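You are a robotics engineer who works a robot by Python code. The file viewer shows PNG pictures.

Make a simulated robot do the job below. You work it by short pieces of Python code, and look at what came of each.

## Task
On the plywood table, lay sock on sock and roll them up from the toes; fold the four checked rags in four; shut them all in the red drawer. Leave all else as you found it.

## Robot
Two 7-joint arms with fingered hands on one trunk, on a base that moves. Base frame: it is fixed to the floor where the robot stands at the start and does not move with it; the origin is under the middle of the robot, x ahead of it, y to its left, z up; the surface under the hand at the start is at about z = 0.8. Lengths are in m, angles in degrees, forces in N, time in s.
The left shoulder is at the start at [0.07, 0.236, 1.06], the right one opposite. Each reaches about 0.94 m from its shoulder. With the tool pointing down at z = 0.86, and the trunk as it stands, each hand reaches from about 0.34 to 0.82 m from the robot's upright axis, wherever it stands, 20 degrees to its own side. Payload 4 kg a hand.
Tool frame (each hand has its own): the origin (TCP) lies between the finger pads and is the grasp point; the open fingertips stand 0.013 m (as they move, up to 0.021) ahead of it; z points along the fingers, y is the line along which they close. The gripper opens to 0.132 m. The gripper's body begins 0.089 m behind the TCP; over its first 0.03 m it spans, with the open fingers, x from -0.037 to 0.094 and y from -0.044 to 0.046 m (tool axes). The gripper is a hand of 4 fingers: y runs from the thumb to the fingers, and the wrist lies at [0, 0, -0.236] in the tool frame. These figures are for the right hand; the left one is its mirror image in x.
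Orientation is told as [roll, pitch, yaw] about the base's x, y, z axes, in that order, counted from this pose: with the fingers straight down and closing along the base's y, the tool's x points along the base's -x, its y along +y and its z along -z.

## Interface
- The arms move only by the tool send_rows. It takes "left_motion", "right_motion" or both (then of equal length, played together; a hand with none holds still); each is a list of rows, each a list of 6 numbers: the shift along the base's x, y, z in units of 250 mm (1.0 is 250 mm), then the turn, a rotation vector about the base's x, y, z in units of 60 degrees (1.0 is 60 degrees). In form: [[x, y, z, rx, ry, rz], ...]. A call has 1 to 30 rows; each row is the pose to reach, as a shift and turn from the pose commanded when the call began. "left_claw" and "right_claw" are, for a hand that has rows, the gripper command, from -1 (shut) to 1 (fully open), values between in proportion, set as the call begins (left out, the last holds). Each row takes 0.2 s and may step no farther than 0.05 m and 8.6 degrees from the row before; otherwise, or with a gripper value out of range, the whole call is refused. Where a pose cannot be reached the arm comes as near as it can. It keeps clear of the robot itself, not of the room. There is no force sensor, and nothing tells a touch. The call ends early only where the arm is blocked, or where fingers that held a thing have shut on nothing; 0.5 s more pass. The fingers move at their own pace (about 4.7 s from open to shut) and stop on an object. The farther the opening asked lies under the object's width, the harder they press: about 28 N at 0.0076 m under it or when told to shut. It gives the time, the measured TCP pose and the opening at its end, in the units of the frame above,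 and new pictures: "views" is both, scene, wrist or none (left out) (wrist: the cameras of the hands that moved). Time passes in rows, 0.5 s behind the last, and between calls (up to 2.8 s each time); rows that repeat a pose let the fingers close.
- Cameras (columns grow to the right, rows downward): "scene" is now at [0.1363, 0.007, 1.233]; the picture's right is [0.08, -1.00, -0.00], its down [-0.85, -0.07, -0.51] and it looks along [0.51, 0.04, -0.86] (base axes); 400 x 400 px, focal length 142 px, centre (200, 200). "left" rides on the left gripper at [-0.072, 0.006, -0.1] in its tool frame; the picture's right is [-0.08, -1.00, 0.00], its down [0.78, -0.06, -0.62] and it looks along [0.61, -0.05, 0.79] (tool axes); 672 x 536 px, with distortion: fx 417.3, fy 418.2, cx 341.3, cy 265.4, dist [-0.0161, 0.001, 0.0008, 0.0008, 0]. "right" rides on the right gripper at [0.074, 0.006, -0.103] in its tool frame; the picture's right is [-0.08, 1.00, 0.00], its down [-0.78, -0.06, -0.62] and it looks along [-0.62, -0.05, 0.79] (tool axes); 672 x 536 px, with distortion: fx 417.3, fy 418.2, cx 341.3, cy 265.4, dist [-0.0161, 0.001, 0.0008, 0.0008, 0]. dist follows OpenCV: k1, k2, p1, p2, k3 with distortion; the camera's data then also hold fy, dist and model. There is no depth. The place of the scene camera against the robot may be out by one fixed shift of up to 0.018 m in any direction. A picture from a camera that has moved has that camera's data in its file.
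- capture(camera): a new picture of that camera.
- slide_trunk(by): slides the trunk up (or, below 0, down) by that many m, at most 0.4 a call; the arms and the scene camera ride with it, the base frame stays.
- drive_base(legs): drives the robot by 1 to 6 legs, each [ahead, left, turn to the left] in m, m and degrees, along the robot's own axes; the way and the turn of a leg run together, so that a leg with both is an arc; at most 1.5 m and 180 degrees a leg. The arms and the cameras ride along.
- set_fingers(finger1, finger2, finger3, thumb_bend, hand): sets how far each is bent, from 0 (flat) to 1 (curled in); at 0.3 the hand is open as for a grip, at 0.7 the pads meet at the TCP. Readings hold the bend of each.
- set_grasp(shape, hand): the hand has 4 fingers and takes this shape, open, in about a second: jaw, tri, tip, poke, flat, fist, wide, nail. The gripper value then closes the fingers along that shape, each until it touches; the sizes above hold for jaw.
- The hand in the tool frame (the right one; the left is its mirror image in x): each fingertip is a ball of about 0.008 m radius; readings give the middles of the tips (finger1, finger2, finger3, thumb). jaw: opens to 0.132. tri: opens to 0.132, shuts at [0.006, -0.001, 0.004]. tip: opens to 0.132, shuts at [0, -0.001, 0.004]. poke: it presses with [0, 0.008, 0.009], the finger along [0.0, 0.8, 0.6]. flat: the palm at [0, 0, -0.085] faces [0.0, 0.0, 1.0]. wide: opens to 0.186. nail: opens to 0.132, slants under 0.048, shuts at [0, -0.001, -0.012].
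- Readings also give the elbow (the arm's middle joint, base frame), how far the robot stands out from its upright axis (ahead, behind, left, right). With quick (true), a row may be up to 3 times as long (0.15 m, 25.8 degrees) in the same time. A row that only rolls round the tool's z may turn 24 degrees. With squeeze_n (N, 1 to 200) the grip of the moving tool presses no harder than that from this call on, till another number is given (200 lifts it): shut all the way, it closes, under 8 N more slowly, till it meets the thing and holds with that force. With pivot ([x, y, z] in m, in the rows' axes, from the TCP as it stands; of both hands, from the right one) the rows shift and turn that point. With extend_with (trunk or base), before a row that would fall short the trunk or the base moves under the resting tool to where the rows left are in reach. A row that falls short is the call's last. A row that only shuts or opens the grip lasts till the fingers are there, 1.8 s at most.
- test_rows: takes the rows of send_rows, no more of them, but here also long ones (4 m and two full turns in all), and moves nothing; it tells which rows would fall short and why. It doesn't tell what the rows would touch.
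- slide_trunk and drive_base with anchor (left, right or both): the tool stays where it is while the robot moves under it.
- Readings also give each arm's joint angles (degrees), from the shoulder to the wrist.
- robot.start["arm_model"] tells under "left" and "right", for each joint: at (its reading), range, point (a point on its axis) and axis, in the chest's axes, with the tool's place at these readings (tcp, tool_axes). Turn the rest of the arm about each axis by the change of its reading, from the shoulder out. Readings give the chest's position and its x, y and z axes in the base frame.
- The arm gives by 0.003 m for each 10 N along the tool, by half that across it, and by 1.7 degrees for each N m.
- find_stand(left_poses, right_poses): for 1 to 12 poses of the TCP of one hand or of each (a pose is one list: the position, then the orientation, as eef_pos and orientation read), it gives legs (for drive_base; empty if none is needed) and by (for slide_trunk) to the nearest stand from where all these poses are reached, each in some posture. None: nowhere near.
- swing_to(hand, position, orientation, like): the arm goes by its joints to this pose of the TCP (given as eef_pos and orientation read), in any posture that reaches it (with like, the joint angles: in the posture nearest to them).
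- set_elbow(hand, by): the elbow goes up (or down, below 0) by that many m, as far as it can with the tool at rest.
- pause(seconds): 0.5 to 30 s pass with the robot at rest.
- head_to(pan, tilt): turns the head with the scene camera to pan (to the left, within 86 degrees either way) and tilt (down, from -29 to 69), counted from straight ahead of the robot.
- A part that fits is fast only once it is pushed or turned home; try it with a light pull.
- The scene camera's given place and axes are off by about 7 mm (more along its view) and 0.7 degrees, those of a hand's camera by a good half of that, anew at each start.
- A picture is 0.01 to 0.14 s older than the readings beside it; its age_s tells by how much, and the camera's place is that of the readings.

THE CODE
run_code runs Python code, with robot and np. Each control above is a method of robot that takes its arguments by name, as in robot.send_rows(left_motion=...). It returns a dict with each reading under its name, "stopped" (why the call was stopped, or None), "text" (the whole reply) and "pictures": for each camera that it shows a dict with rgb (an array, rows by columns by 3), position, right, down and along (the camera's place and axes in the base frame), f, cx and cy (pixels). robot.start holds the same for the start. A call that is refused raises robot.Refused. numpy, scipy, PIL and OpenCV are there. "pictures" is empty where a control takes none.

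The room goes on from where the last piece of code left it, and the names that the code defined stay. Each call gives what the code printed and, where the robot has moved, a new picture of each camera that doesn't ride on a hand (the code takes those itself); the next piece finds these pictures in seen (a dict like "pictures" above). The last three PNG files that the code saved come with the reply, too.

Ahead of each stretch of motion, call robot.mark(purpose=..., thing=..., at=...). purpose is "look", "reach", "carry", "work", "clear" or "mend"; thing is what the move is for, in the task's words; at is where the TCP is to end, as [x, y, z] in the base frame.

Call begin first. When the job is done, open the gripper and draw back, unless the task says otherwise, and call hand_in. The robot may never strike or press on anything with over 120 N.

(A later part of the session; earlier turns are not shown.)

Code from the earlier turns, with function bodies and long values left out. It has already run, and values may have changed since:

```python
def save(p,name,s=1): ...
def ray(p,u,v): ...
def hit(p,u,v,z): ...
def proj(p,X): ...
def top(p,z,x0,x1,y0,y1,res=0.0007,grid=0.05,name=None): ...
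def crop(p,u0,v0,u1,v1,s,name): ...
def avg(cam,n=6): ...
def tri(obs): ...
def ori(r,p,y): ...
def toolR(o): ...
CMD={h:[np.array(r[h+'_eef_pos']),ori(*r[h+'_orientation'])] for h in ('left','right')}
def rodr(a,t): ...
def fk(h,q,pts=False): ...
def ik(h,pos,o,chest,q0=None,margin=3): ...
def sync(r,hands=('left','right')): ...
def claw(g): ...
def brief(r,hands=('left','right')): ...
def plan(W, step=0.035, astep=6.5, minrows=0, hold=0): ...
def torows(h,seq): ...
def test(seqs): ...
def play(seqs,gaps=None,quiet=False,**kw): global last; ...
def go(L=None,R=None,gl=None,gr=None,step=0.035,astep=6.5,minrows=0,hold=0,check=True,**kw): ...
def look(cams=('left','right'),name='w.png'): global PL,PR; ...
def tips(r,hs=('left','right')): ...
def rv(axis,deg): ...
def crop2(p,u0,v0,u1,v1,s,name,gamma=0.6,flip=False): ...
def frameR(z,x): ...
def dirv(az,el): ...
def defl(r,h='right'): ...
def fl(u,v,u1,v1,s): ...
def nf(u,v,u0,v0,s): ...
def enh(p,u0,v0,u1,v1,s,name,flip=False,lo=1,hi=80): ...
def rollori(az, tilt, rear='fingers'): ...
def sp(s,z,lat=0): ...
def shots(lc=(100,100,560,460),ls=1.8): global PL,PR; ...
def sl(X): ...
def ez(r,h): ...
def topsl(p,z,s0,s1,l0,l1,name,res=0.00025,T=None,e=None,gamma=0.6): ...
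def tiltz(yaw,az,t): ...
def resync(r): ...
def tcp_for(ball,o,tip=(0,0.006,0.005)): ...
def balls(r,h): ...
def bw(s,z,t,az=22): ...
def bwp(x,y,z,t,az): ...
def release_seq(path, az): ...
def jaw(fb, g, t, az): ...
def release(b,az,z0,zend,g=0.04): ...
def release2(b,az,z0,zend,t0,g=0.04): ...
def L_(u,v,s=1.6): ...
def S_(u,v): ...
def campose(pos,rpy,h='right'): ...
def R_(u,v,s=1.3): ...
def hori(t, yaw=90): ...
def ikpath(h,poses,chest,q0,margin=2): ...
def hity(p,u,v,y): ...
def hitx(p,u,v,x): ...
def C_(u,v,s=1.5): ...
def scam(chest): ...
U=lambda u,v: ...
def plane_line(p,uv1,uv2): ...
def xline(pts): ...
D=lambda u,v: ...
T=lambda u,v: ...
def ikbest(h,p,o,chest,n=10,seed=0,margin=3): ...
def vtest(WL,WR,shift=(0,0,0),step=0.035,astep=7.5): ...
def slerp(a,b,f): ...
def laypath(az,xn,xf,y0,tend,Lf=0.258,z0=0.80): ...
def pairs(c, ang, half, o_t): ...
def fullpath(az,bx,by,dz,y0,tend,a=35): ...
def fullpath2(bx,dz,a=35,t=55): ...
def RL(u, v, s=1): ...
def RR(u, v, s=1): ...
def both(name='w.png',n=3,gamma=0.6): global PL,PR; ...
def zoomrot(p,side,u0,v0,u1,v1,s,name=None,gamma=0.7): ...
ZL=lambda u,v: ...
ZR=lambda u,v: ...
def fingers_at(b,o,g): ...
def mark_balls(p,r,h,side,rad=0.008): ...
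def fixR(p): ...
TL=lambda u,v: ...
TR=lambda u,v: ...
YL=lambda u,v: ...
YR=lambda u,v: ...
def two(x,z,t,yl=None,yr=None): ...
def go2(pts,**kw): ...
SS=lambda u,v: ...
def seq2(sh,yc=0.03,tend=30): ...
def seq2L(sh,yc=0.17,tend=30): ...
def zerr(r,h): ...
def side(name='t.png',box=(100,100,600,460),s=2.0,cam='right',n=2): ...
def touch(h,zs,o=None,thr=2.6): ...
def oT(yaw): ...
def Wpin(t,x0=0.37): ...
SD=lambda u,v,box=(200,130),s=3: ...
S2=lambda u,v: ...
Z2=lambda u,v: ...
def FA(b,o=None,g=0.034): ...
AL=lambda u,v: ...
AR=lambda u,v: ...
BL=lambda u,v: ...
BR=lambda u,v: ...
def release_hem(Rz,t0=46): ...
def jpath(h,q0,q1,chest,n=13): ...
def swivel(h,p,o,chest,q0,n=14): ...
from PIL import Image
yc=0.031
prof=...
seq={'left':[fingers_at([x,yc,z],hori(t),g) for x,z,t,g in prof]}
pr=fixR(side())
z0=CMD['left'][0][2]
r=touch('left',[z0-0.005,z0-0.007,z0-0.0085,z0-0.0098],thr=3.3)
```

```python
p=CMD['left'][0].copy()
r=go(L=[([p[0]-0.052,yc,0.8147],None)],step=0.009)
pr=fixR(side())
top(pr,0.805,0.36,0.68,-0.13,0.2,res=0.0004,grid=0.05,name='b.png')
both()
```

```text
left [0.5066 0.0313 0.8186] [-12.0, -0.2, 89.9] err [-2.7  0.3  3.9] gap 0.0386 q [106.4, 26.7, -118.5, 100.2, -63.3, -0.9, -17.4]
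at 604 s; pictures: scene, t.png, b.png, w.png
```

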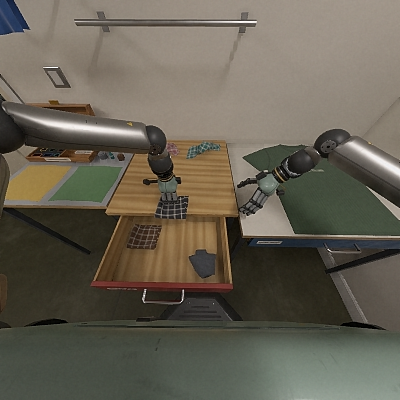

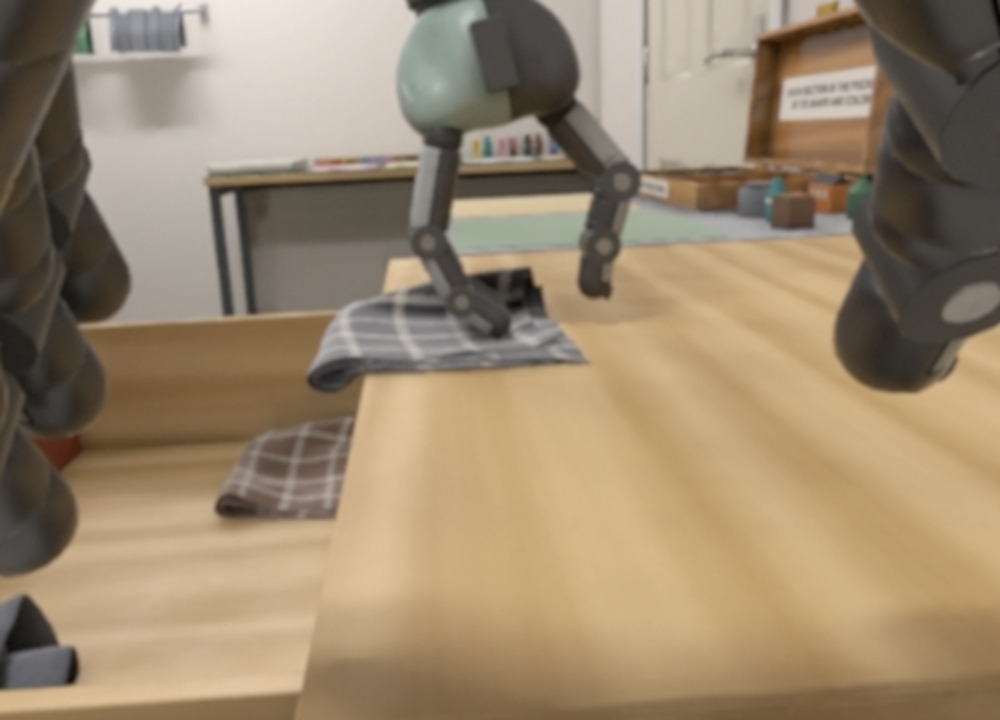

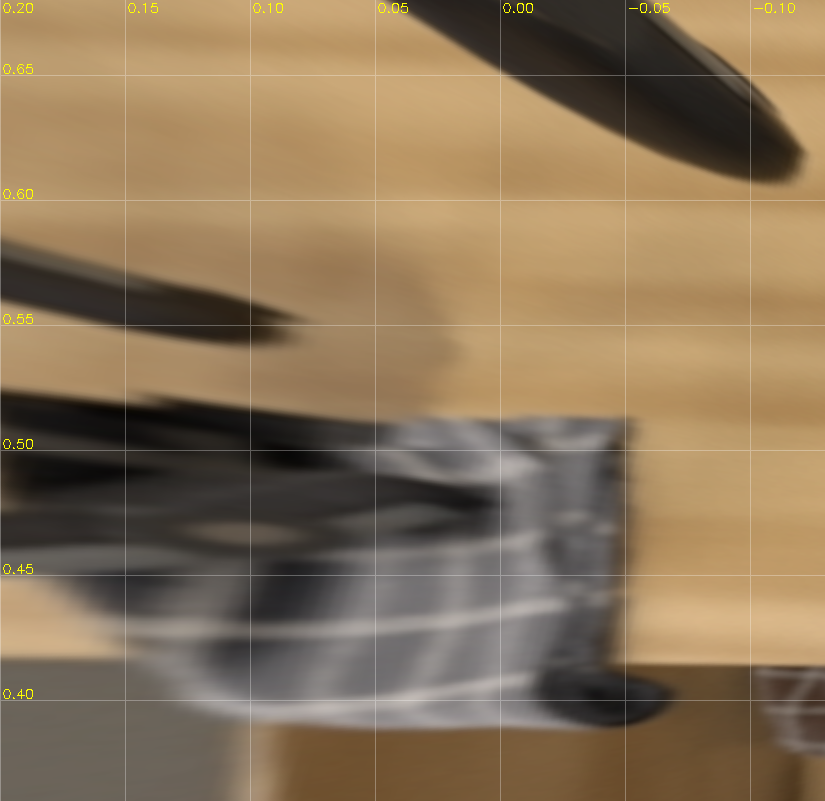

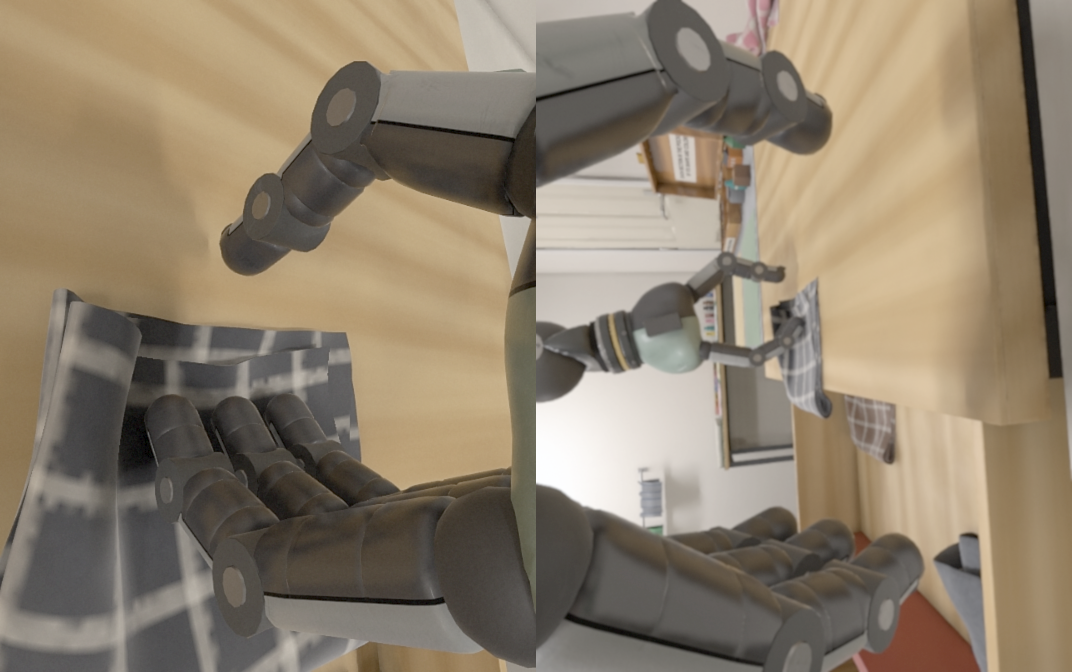

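```python
yc=0.027
robot.mark(purpose='reach',thing='folded dark rag',at=[0.42,yc,0.795])
def FB(x,z,t,g=0.058,y=None): return fingers_at([x,yc if y is None else y,z],hori(t),g)
W=[FB(0.481,0.828,12,0.045,0.031),FB(0.445,0.852,19),FB(0.39,0.842,31),FB(0.366,0.815,38),FB(0.358,0.775,47),FB(0.378,0.759,50),FB(0.401,0.762,50)]
r=go(L=W,gl=0.058,step=[0.012,0.03,0.03,0.03,0.025,0.016,0.012],astep=7)
print(balls(r,'left'))
pr=fixR(side()); both()
```

```text
left [0.4188 0.0276 0.7956] [-49.9, -0.2, 90.2] err [-2.2  0.6  2. ] gap 0.0578 q [107.7, -1.7, -144.2, 132.3, -75.3, -57.9, 53.2]
[[0.3993 0.0507 0.7634]
 [0.3985 0.0272 0.7631]
 [0.4    0.0057 0.7642]
 [0.446  0.0276 0.8225]]
at 608 s; pictures: scene, t.png, w.png
```

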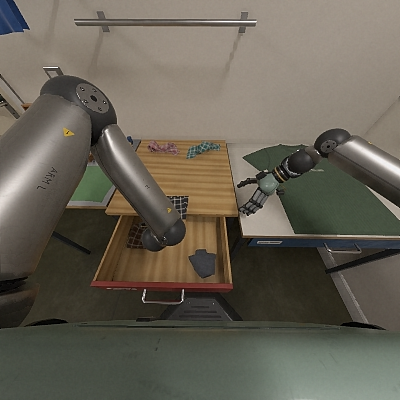

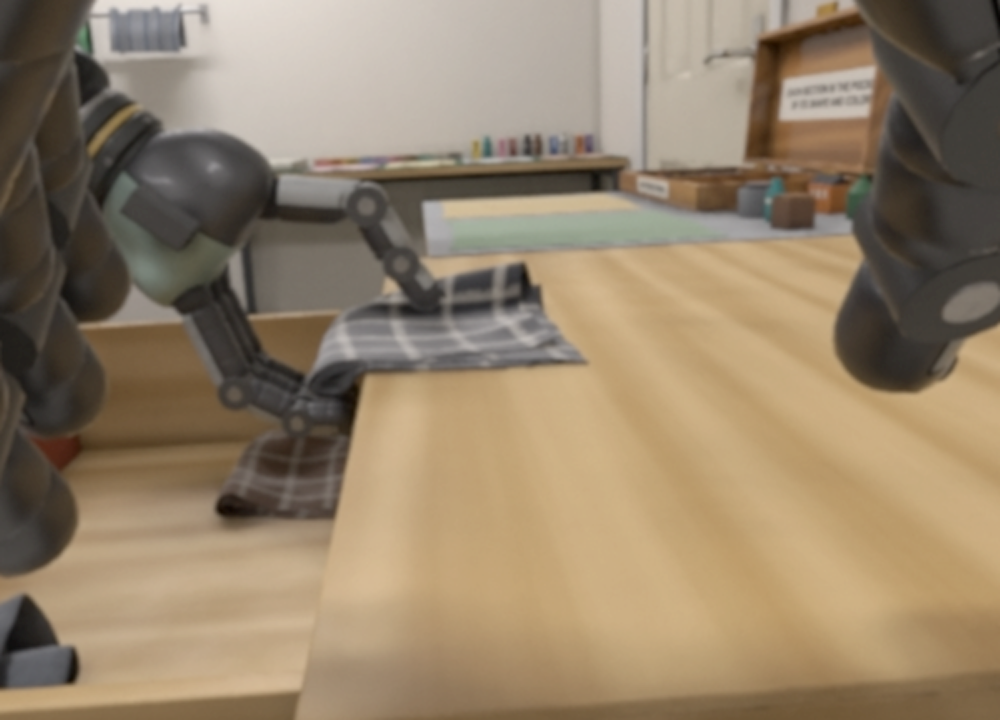

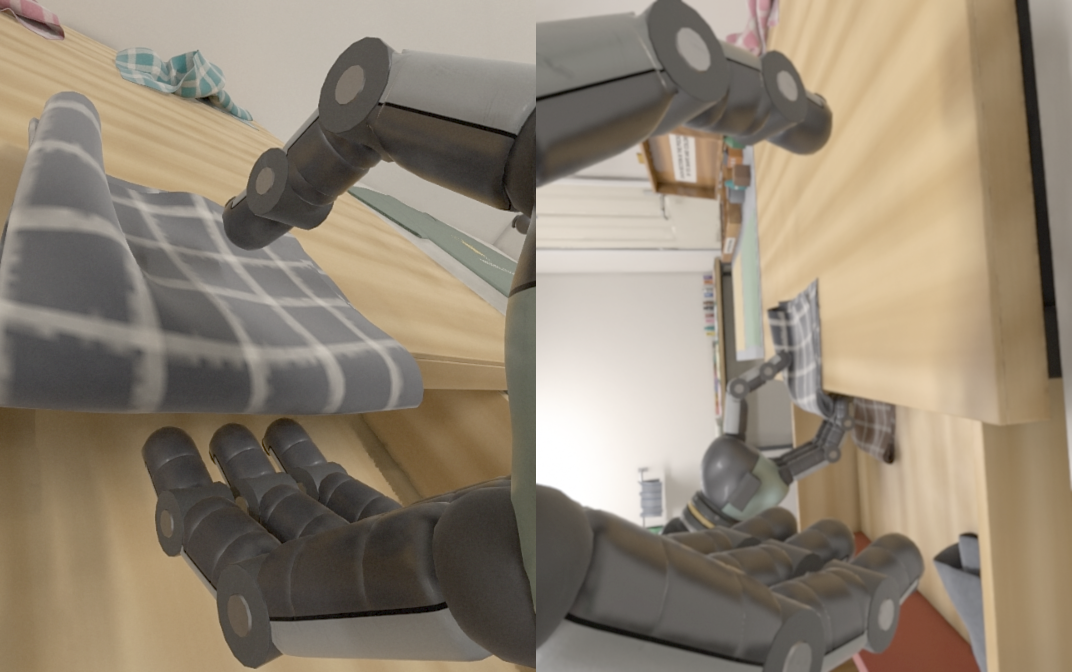

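```python
gs=[0.055,0.049,0.044,0.038,0.033,0.027,0.022,0.016,0.011,0.005,0.001,0.0,0.0]
zs=[0.764,0.768,0.772,0.776,0.779,0.783,0.787,0.790,0.793,0.795,0.796,0.796,0.796]
seq={'left':[fingers_at([0.403,yc,z],hori(50),g) for z,g in zip(zs,gs)]}
r=play(seq,{'left':0.0},squeeze_n=8)
print(balls(r,'left'),r['left_bend'])
side(); both()
```

```text
left [0.4025 0.0277 0.8079] [-49.9, -0.1, 90.2] err [-1.8  0.7  2.6] gap 0.0 q [109.8, -8.4, -146.0, 136.0, -79.0, -55.8, 64.9]
[[0.4077 0.0503 0.8055]
 [0.4016 0.027  0.7958]
 [0.4067 0.0046 0.8071]
 [0.4108 0.0273 0.8124]] [0.74, 0.68, 0.74, 0.7]
at 611 s; pictures: scene, t.png, w.png
```

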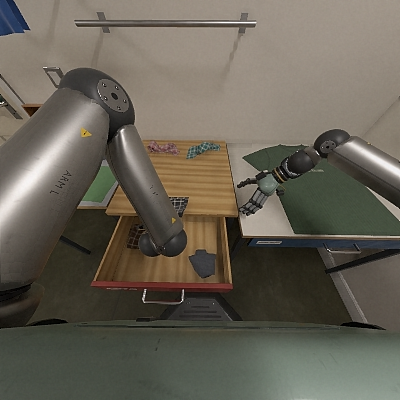

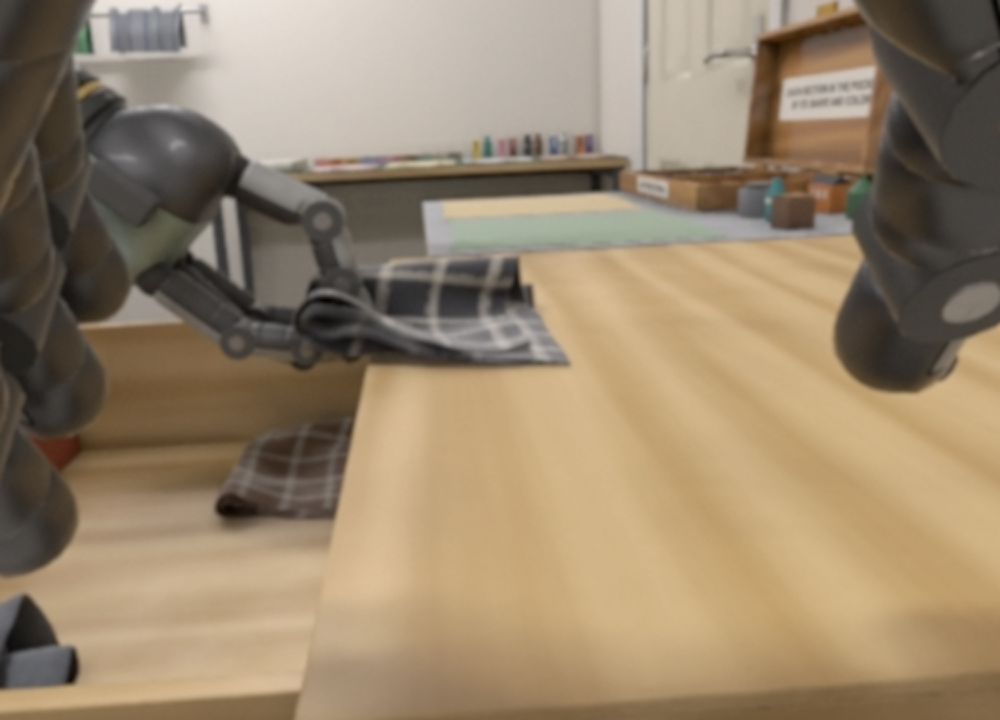

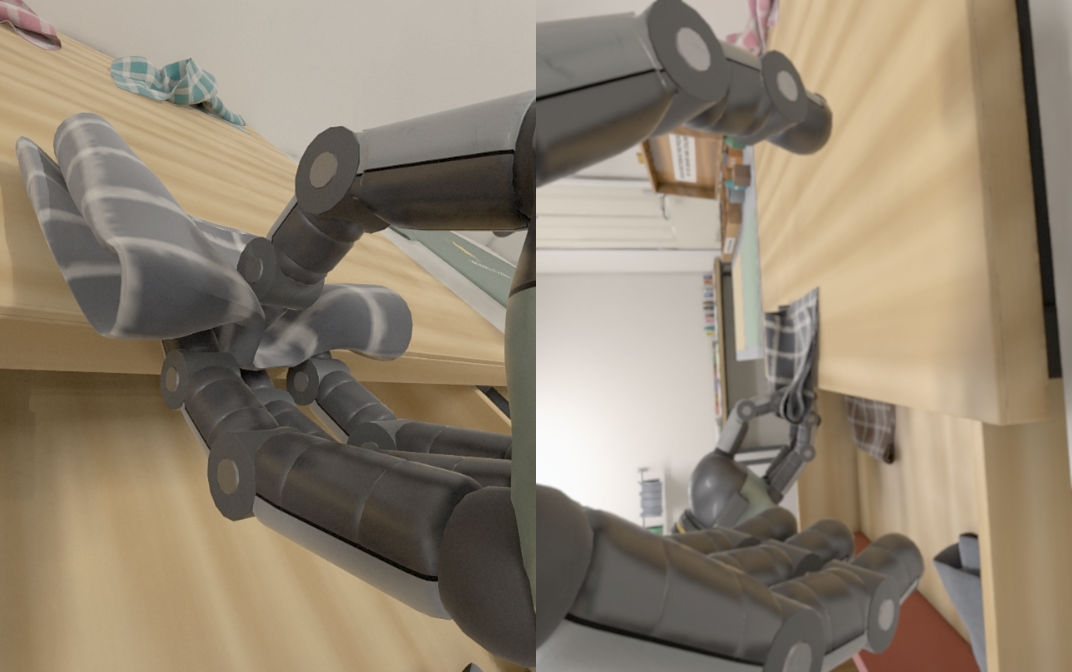

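```python
robot.mark(purpose='carry',thing='folded dark rag',at=[0.312,yc,0.684])
r=robot.drive_base(legs=[[-0.105,0,0]]); sync(r); last=r; brief(r); print(r['robot x, y, heading'],r['chest position'])
side(); both()
```

```text
left [0.2979 0.027  0.8073] [-49.9, -0.1, 90.1] err [0. 0. 0.] gap 0.0 q [109.8, -8.4, -145.9, 135.9, -79.0, -55.7, 64.9]
right [ 0.3433 -0.2781  0.8745] [0.4, -38.1, 89.6] err [0. 0. 0.] gap 0.119 q [71.2, 56.6, -67.6, 101.0, -72.3, 19.3, -44.9]
[-0.1803, -0.0974, -0.5] [-0.1759, -0.1023, 1.1547]
at 615 s; pictures: scene, t.png, w.png
```

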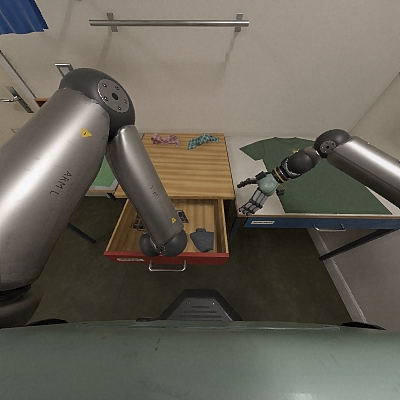

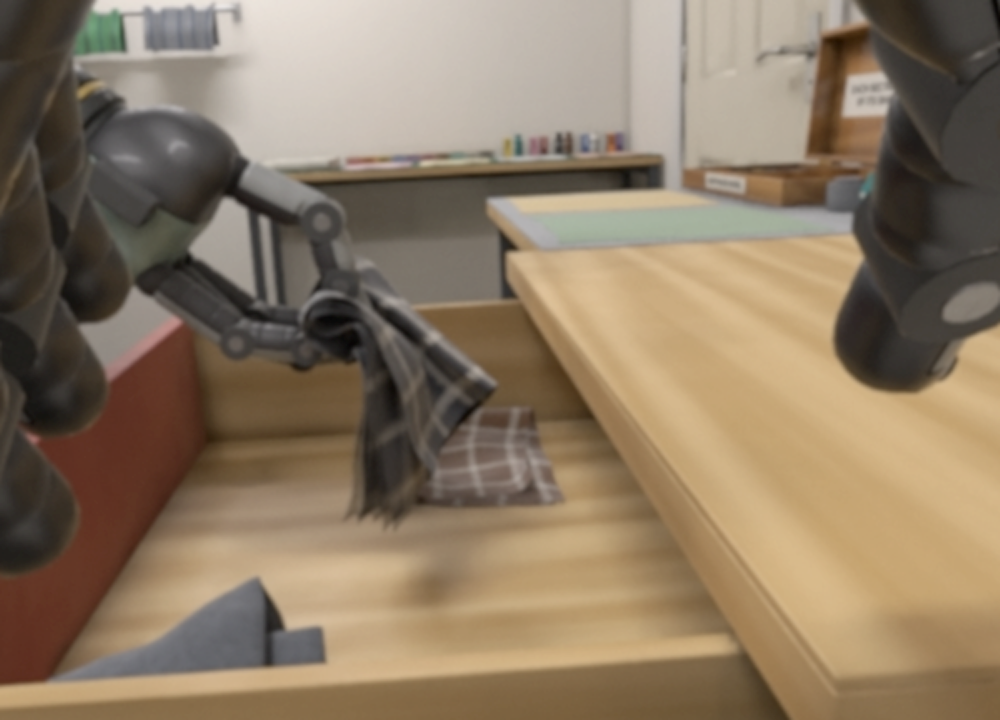

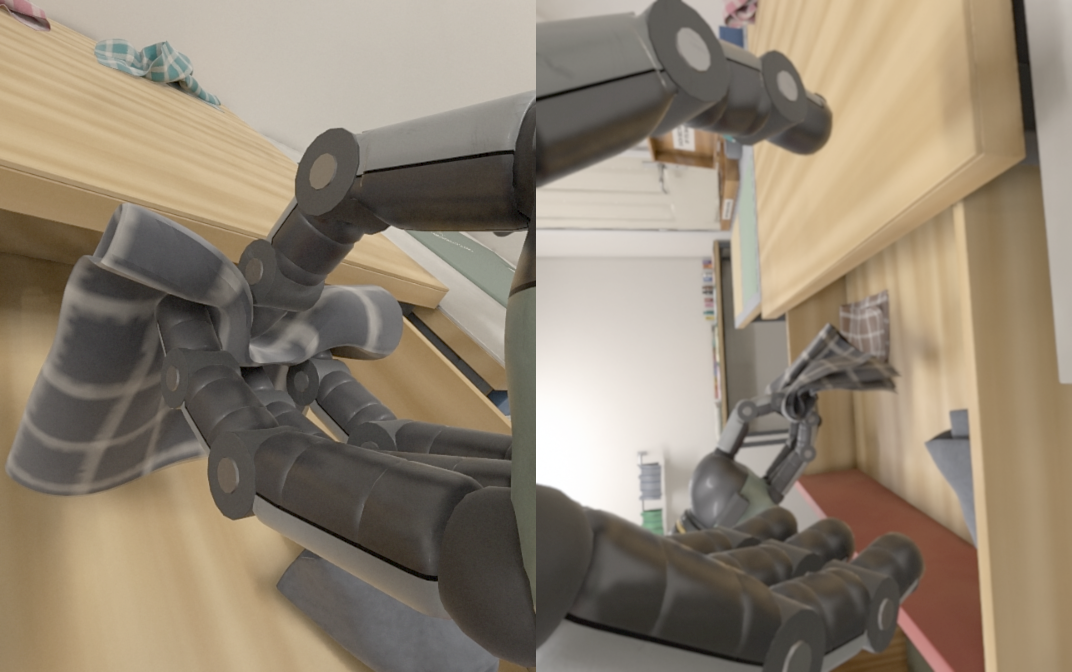

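```python
r=go(L=[([0.34,yc,0.787],hori(50)),([0.382,yc,0.752],hori(50)),([0.362,yc,0.720],hori(46))],step=[0.018,0.016,0.012])
side(); both()
```

```text
left [0.3623 0.027  0.7203] [-46.3, 0.1, 90.1] err [0.3 0.  0.3] gap 0.0 q [92.7, 22.3, -135.3, 116.9, -45.0, -62.6, -3.9]
at 618 s; pictures: scene, t.png, w.png
```

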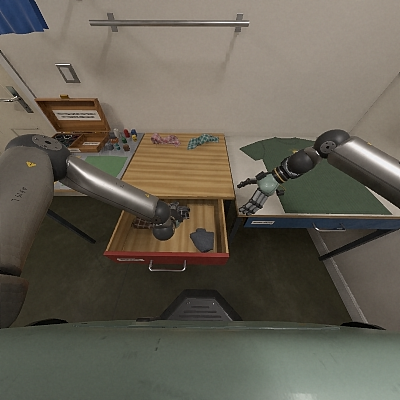

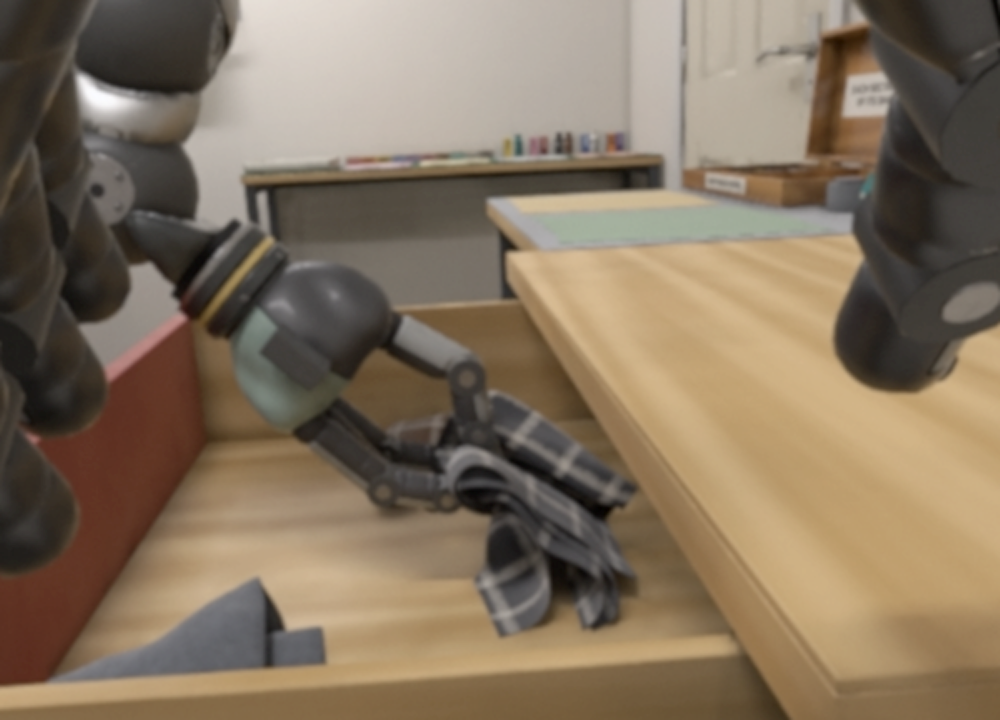

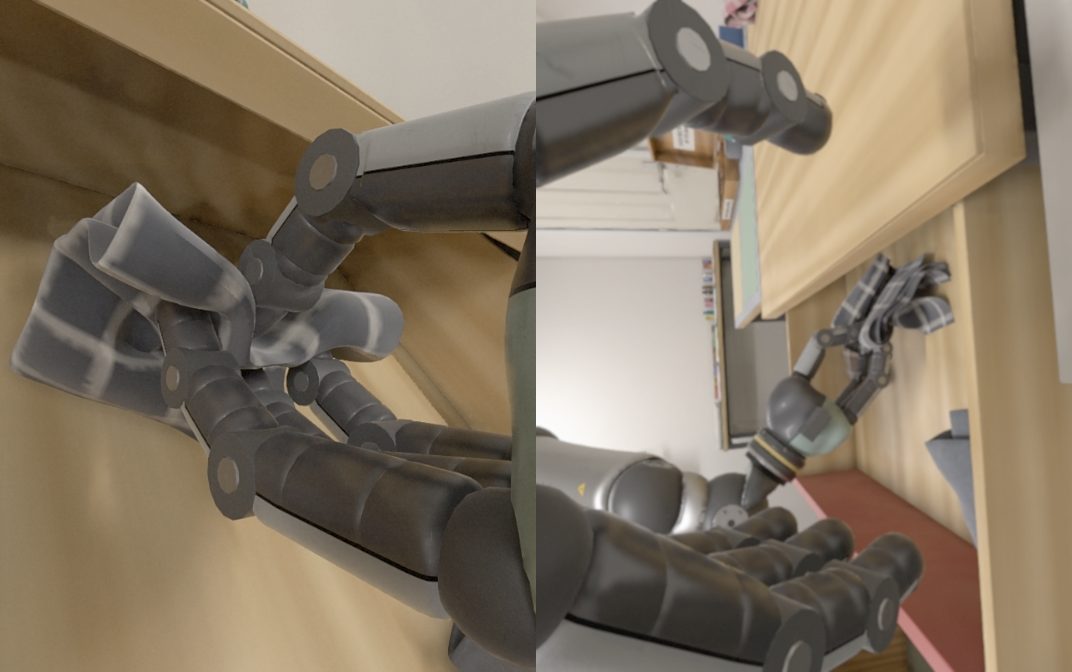

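```python
r=go(L=[([0.335,yc,0.722],hori(46)),([0.305,yc,0.715],hori(45))],step=0.011)
side(); both()
```

```text
left [0.3057 0.0271 0.7152] [-45.1, 0.2, 89.9] err [0.7 0.1 0.2] gap 0.0 q [81.8, 27.1, -124.2, 122.9, -63.8, -71.3, 4.5]
at 619 s; pictures: scene, t.png, w.png
```

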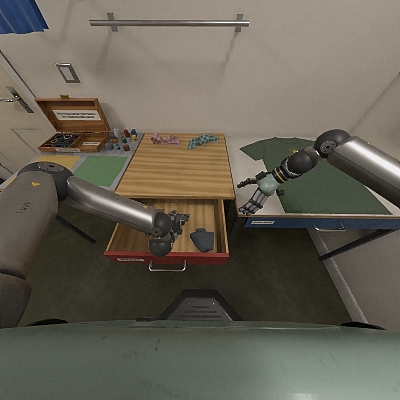

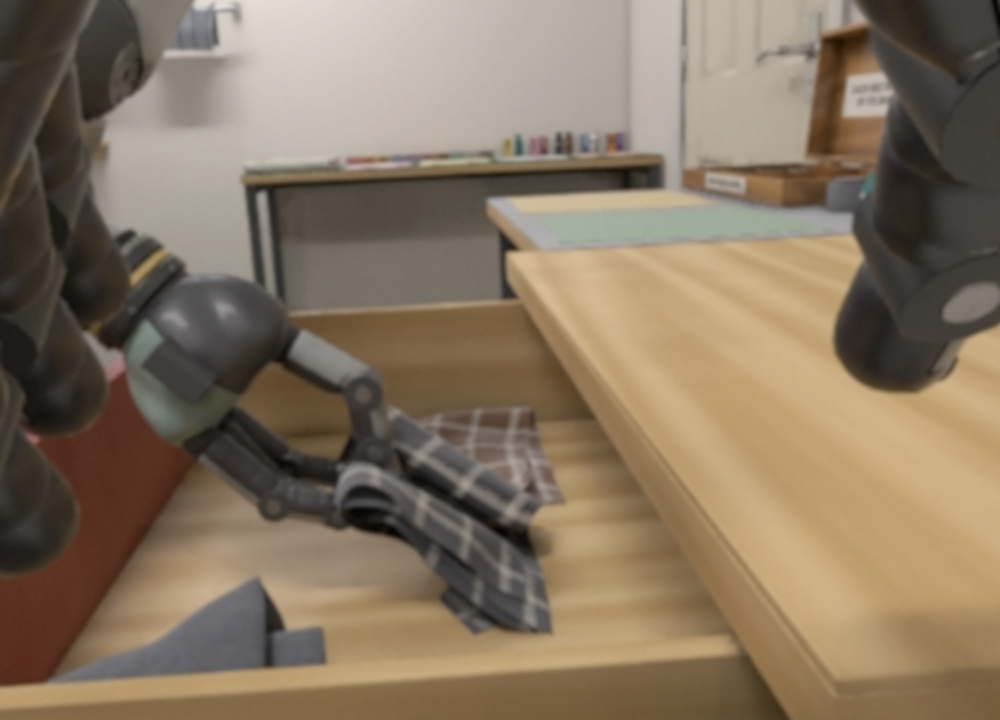

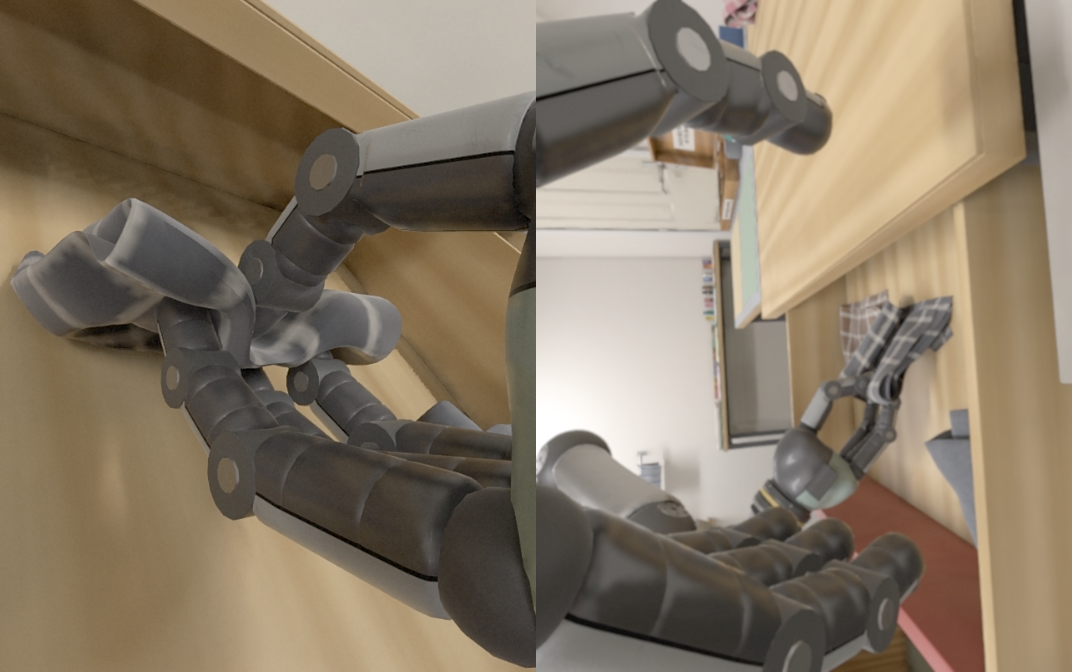

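```python
p=side('t.png',box=(230,280,420,440),s=5.5,n=6)
PL=avg('left',6)
zoomrot(PL,'L',0,170,300,420,3.5,'a.png')
```

```text
at 619 s; pictures: t.png, a.png
```

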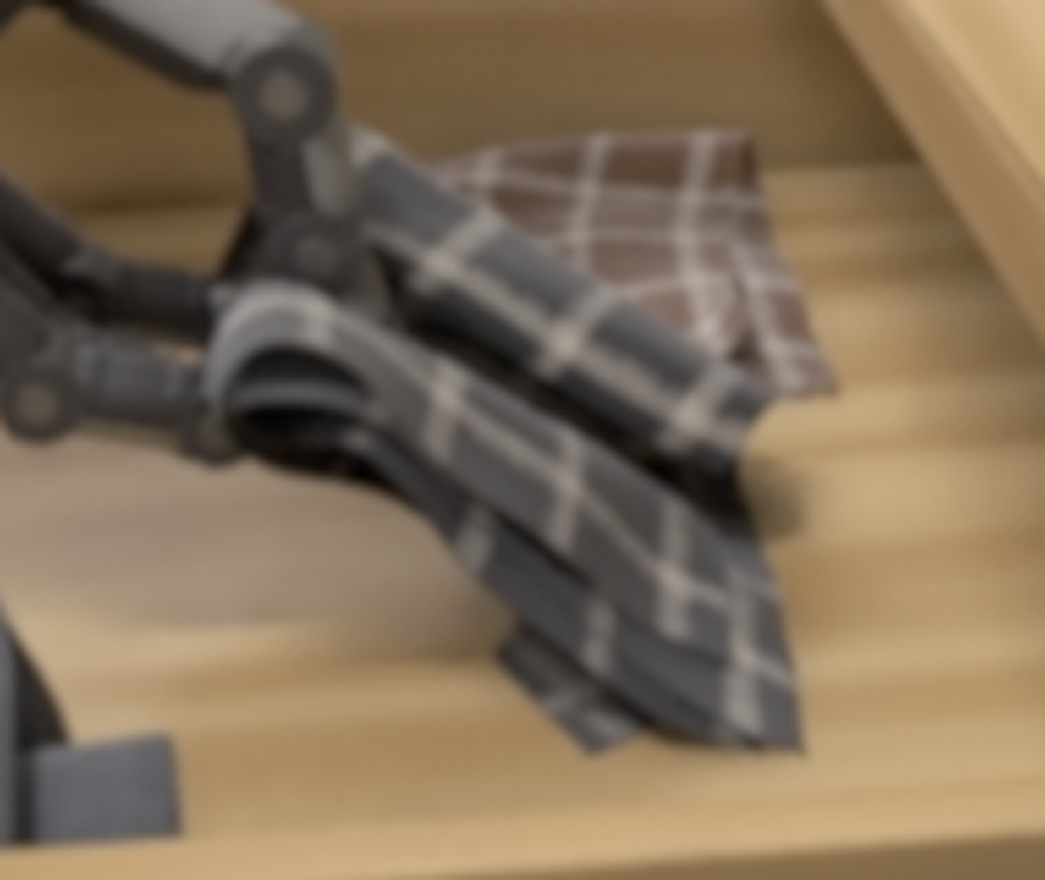

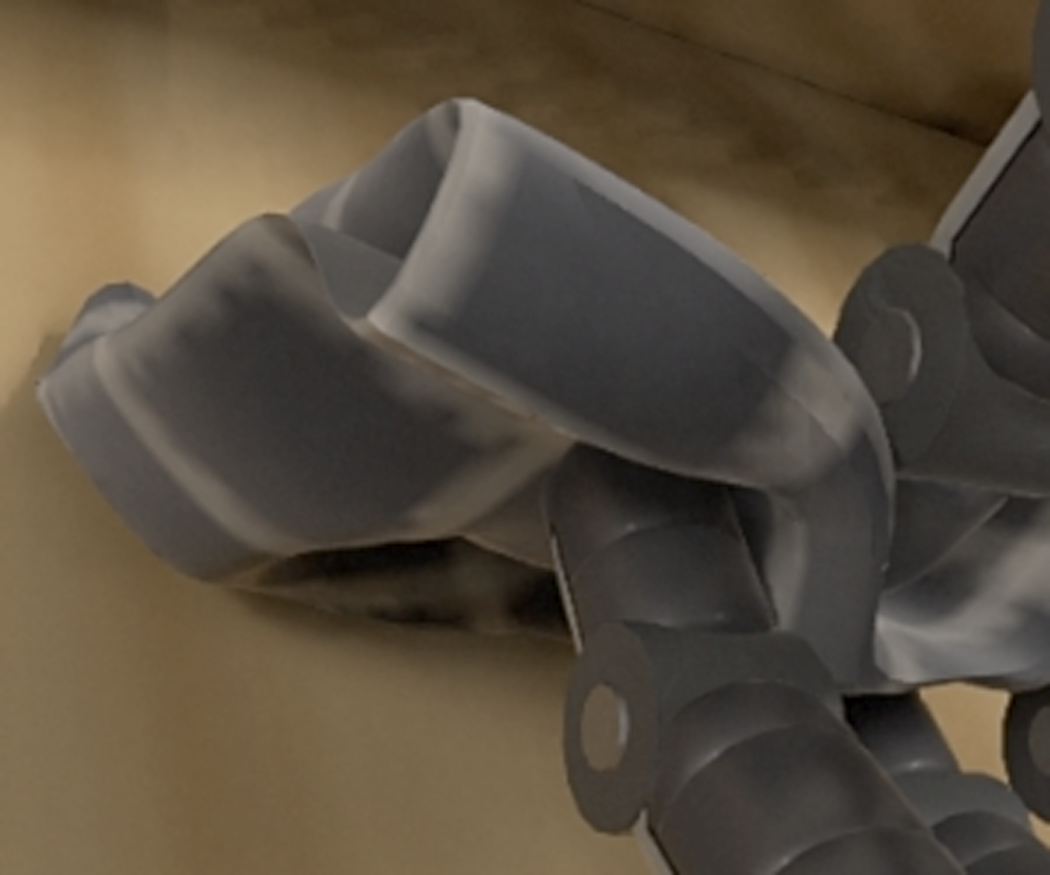

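```python
robot.mark(purpose='mend',thing='folded dark rag',at=[0.376,yc,0.78])
r=go(L=[([0.312,yc,0.757],hori(49)),([0.34,yc,0.786],hori(54)),([0.377,yc,0.781],hori(56))],step=0.016)
p=side('t.png',box=(200,200,450,440),s=4,n=4); both()
```

```text
left [0.3778 0.0274 0.7816] [-55.9, -0.2, 90.2] err [0.8 0.4 0.6] gap 0.0 q [99.5, 13.8, -138.3, 120.9, -63.5, -68.0, 22.1]
at 622 s; pictures: scene, t.png, w.png
```

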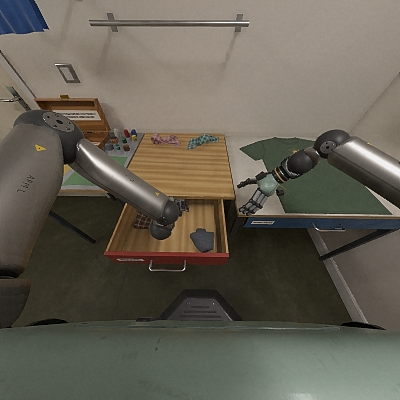

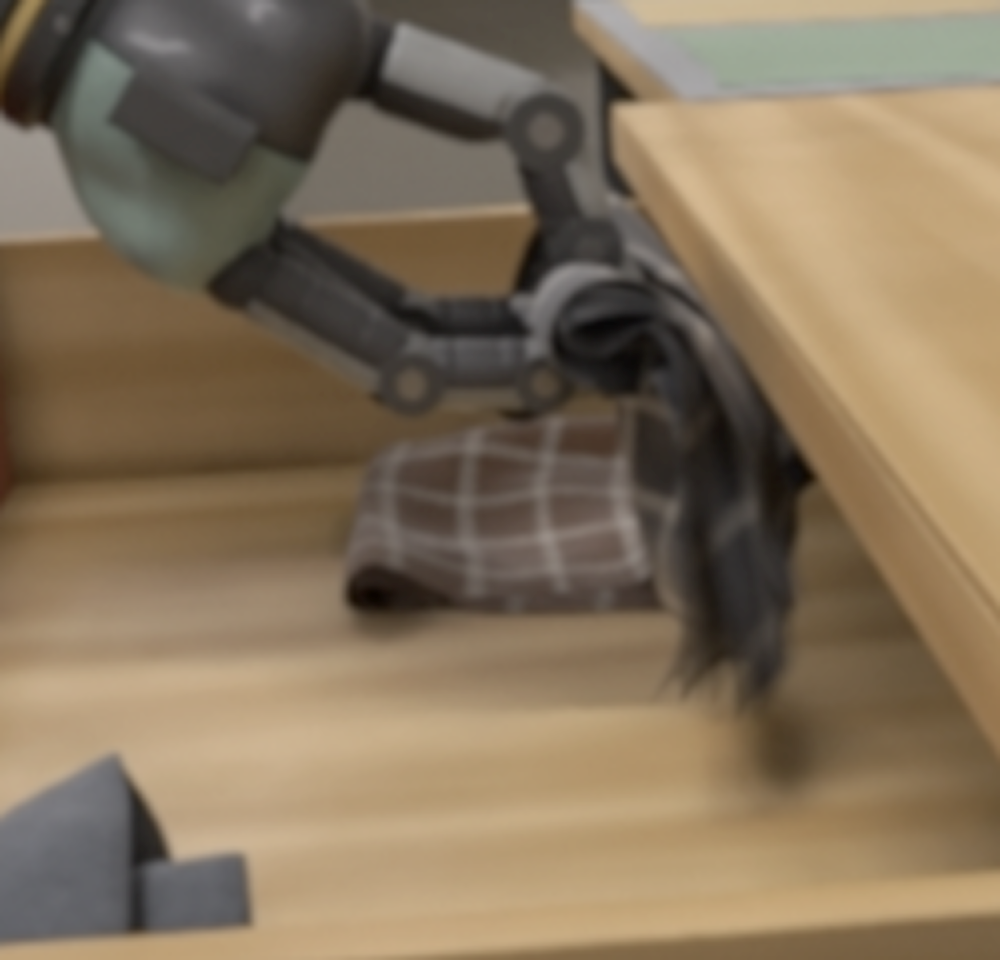

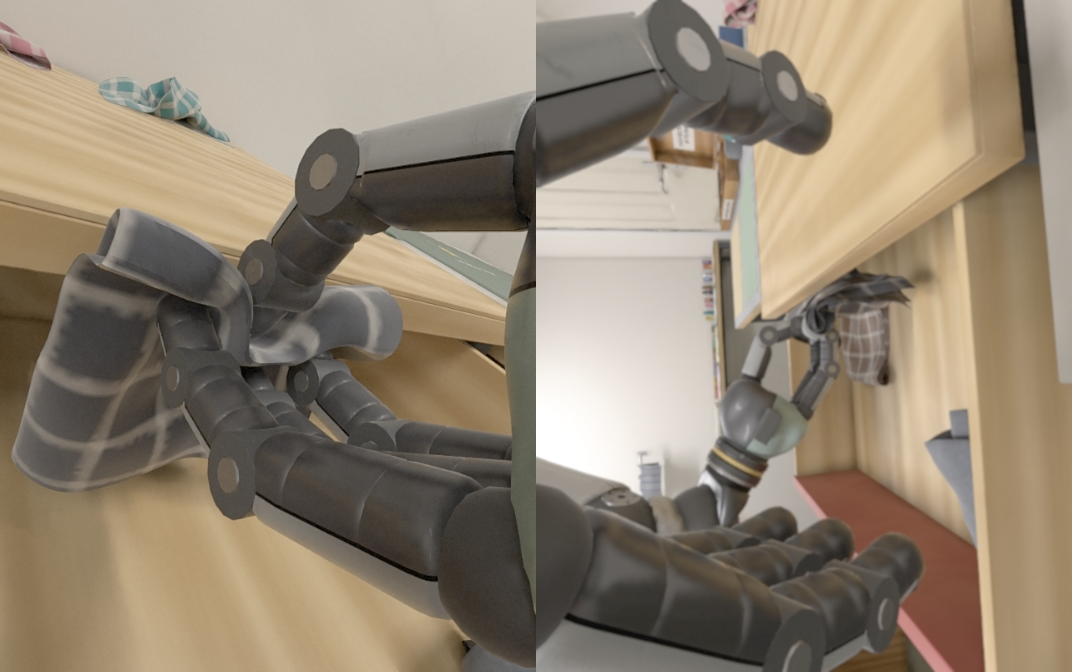

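```python
robot.mark(purpose='carry',thing='folded dark rag',at=[0.298,yc,0.684])
r=go(L=[([0.381,yc,0.771],hori(56)),([0.362,yc,0.760],hori(56)),([0.338,yc,0.745],hori(55))],step=[0.012,0.016,0.016])
p=side('t.png',box=(200,200,450,440),s=4,n=4); both()
```

```text
left [0.3383 0.0269 0.7458] [-55.1, 0.2, 90.1] err [ 0.3 -0.1  0.8] gap 0.0 q [81.4, 25.6, -123.3, 121.3, -70.4, -80.4, 10.8]
at 625 s; pictures: scene, t.png, w.png
```

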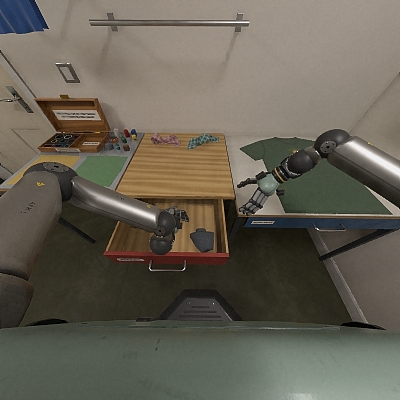

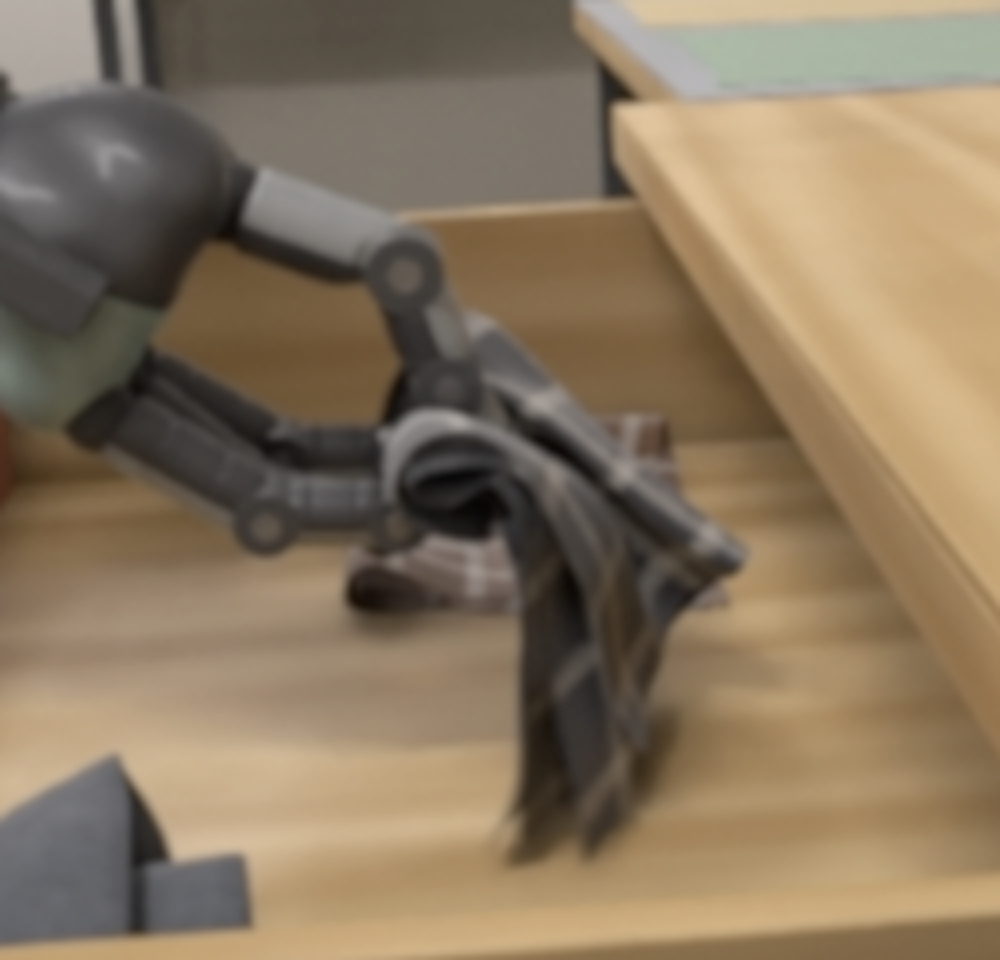

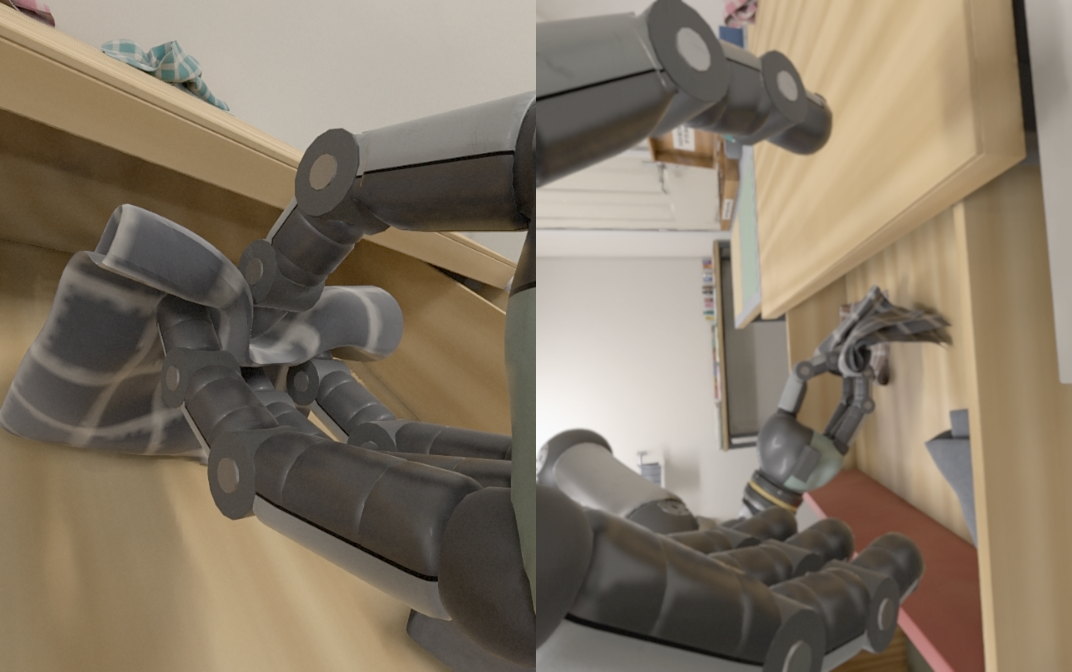

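```python
r=go(L=[([0.315,yc,0.735],hori(54)),([0.293,yc,0.721],hori(51))],step=0.012)
p=side('t.png',box=(170,220,420,460),s=4,n=4); both()
```

```text
left [0.2927 0.0269 0.7214] [-51.3, -0.1, 89.9] err [-0.3 -0.1  0.4] gap 0.0 q [69.4, 32.7, -114.2, 124.5, -66.2, -85.5, -3.4]
at 627 s; pictures: scene, t.png, w.png
```

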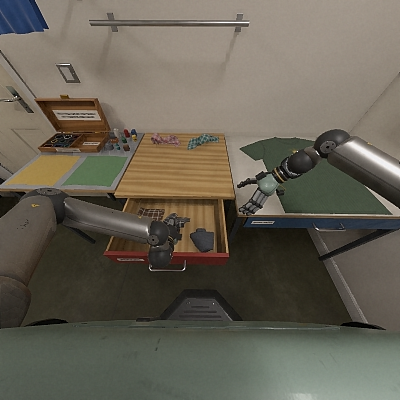

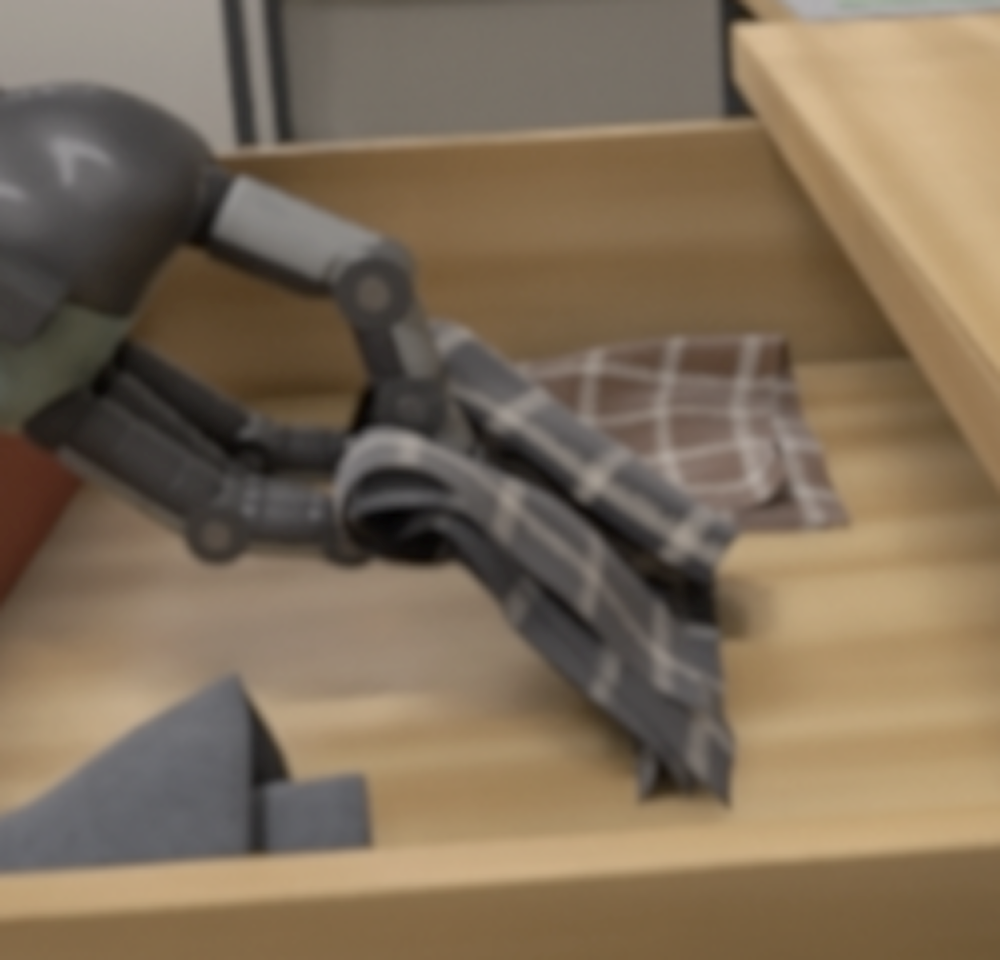

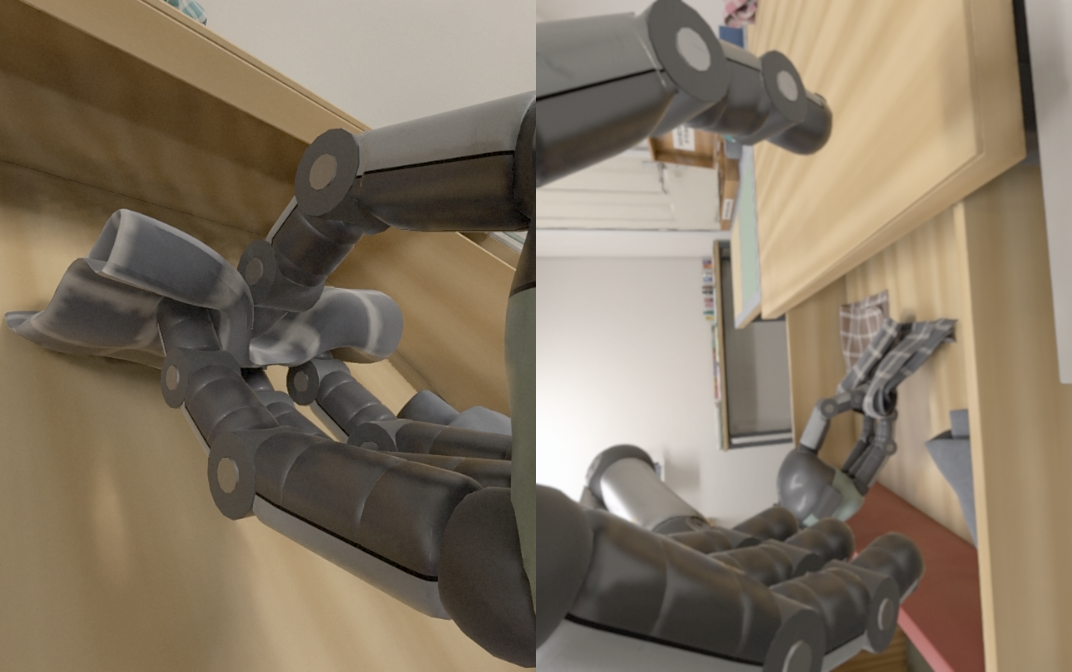

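```python
PL=avg('left',6)
im=top(PL,0.655,0.2,0.8,-0.3,0.3,res=0.0007,grid=0.05)
Image.fromarray((255*(im/255.)**0.55).astype(np.uint8)).save('a.png')
pr=fixR(avg('right',4))
im=top(pr,0.659,0.1,0.7,-0.3,0.3,res=0.0007,grid=0.05,name='b.png')
```

```text
at 627 s; pictures: a.png, b.png
```

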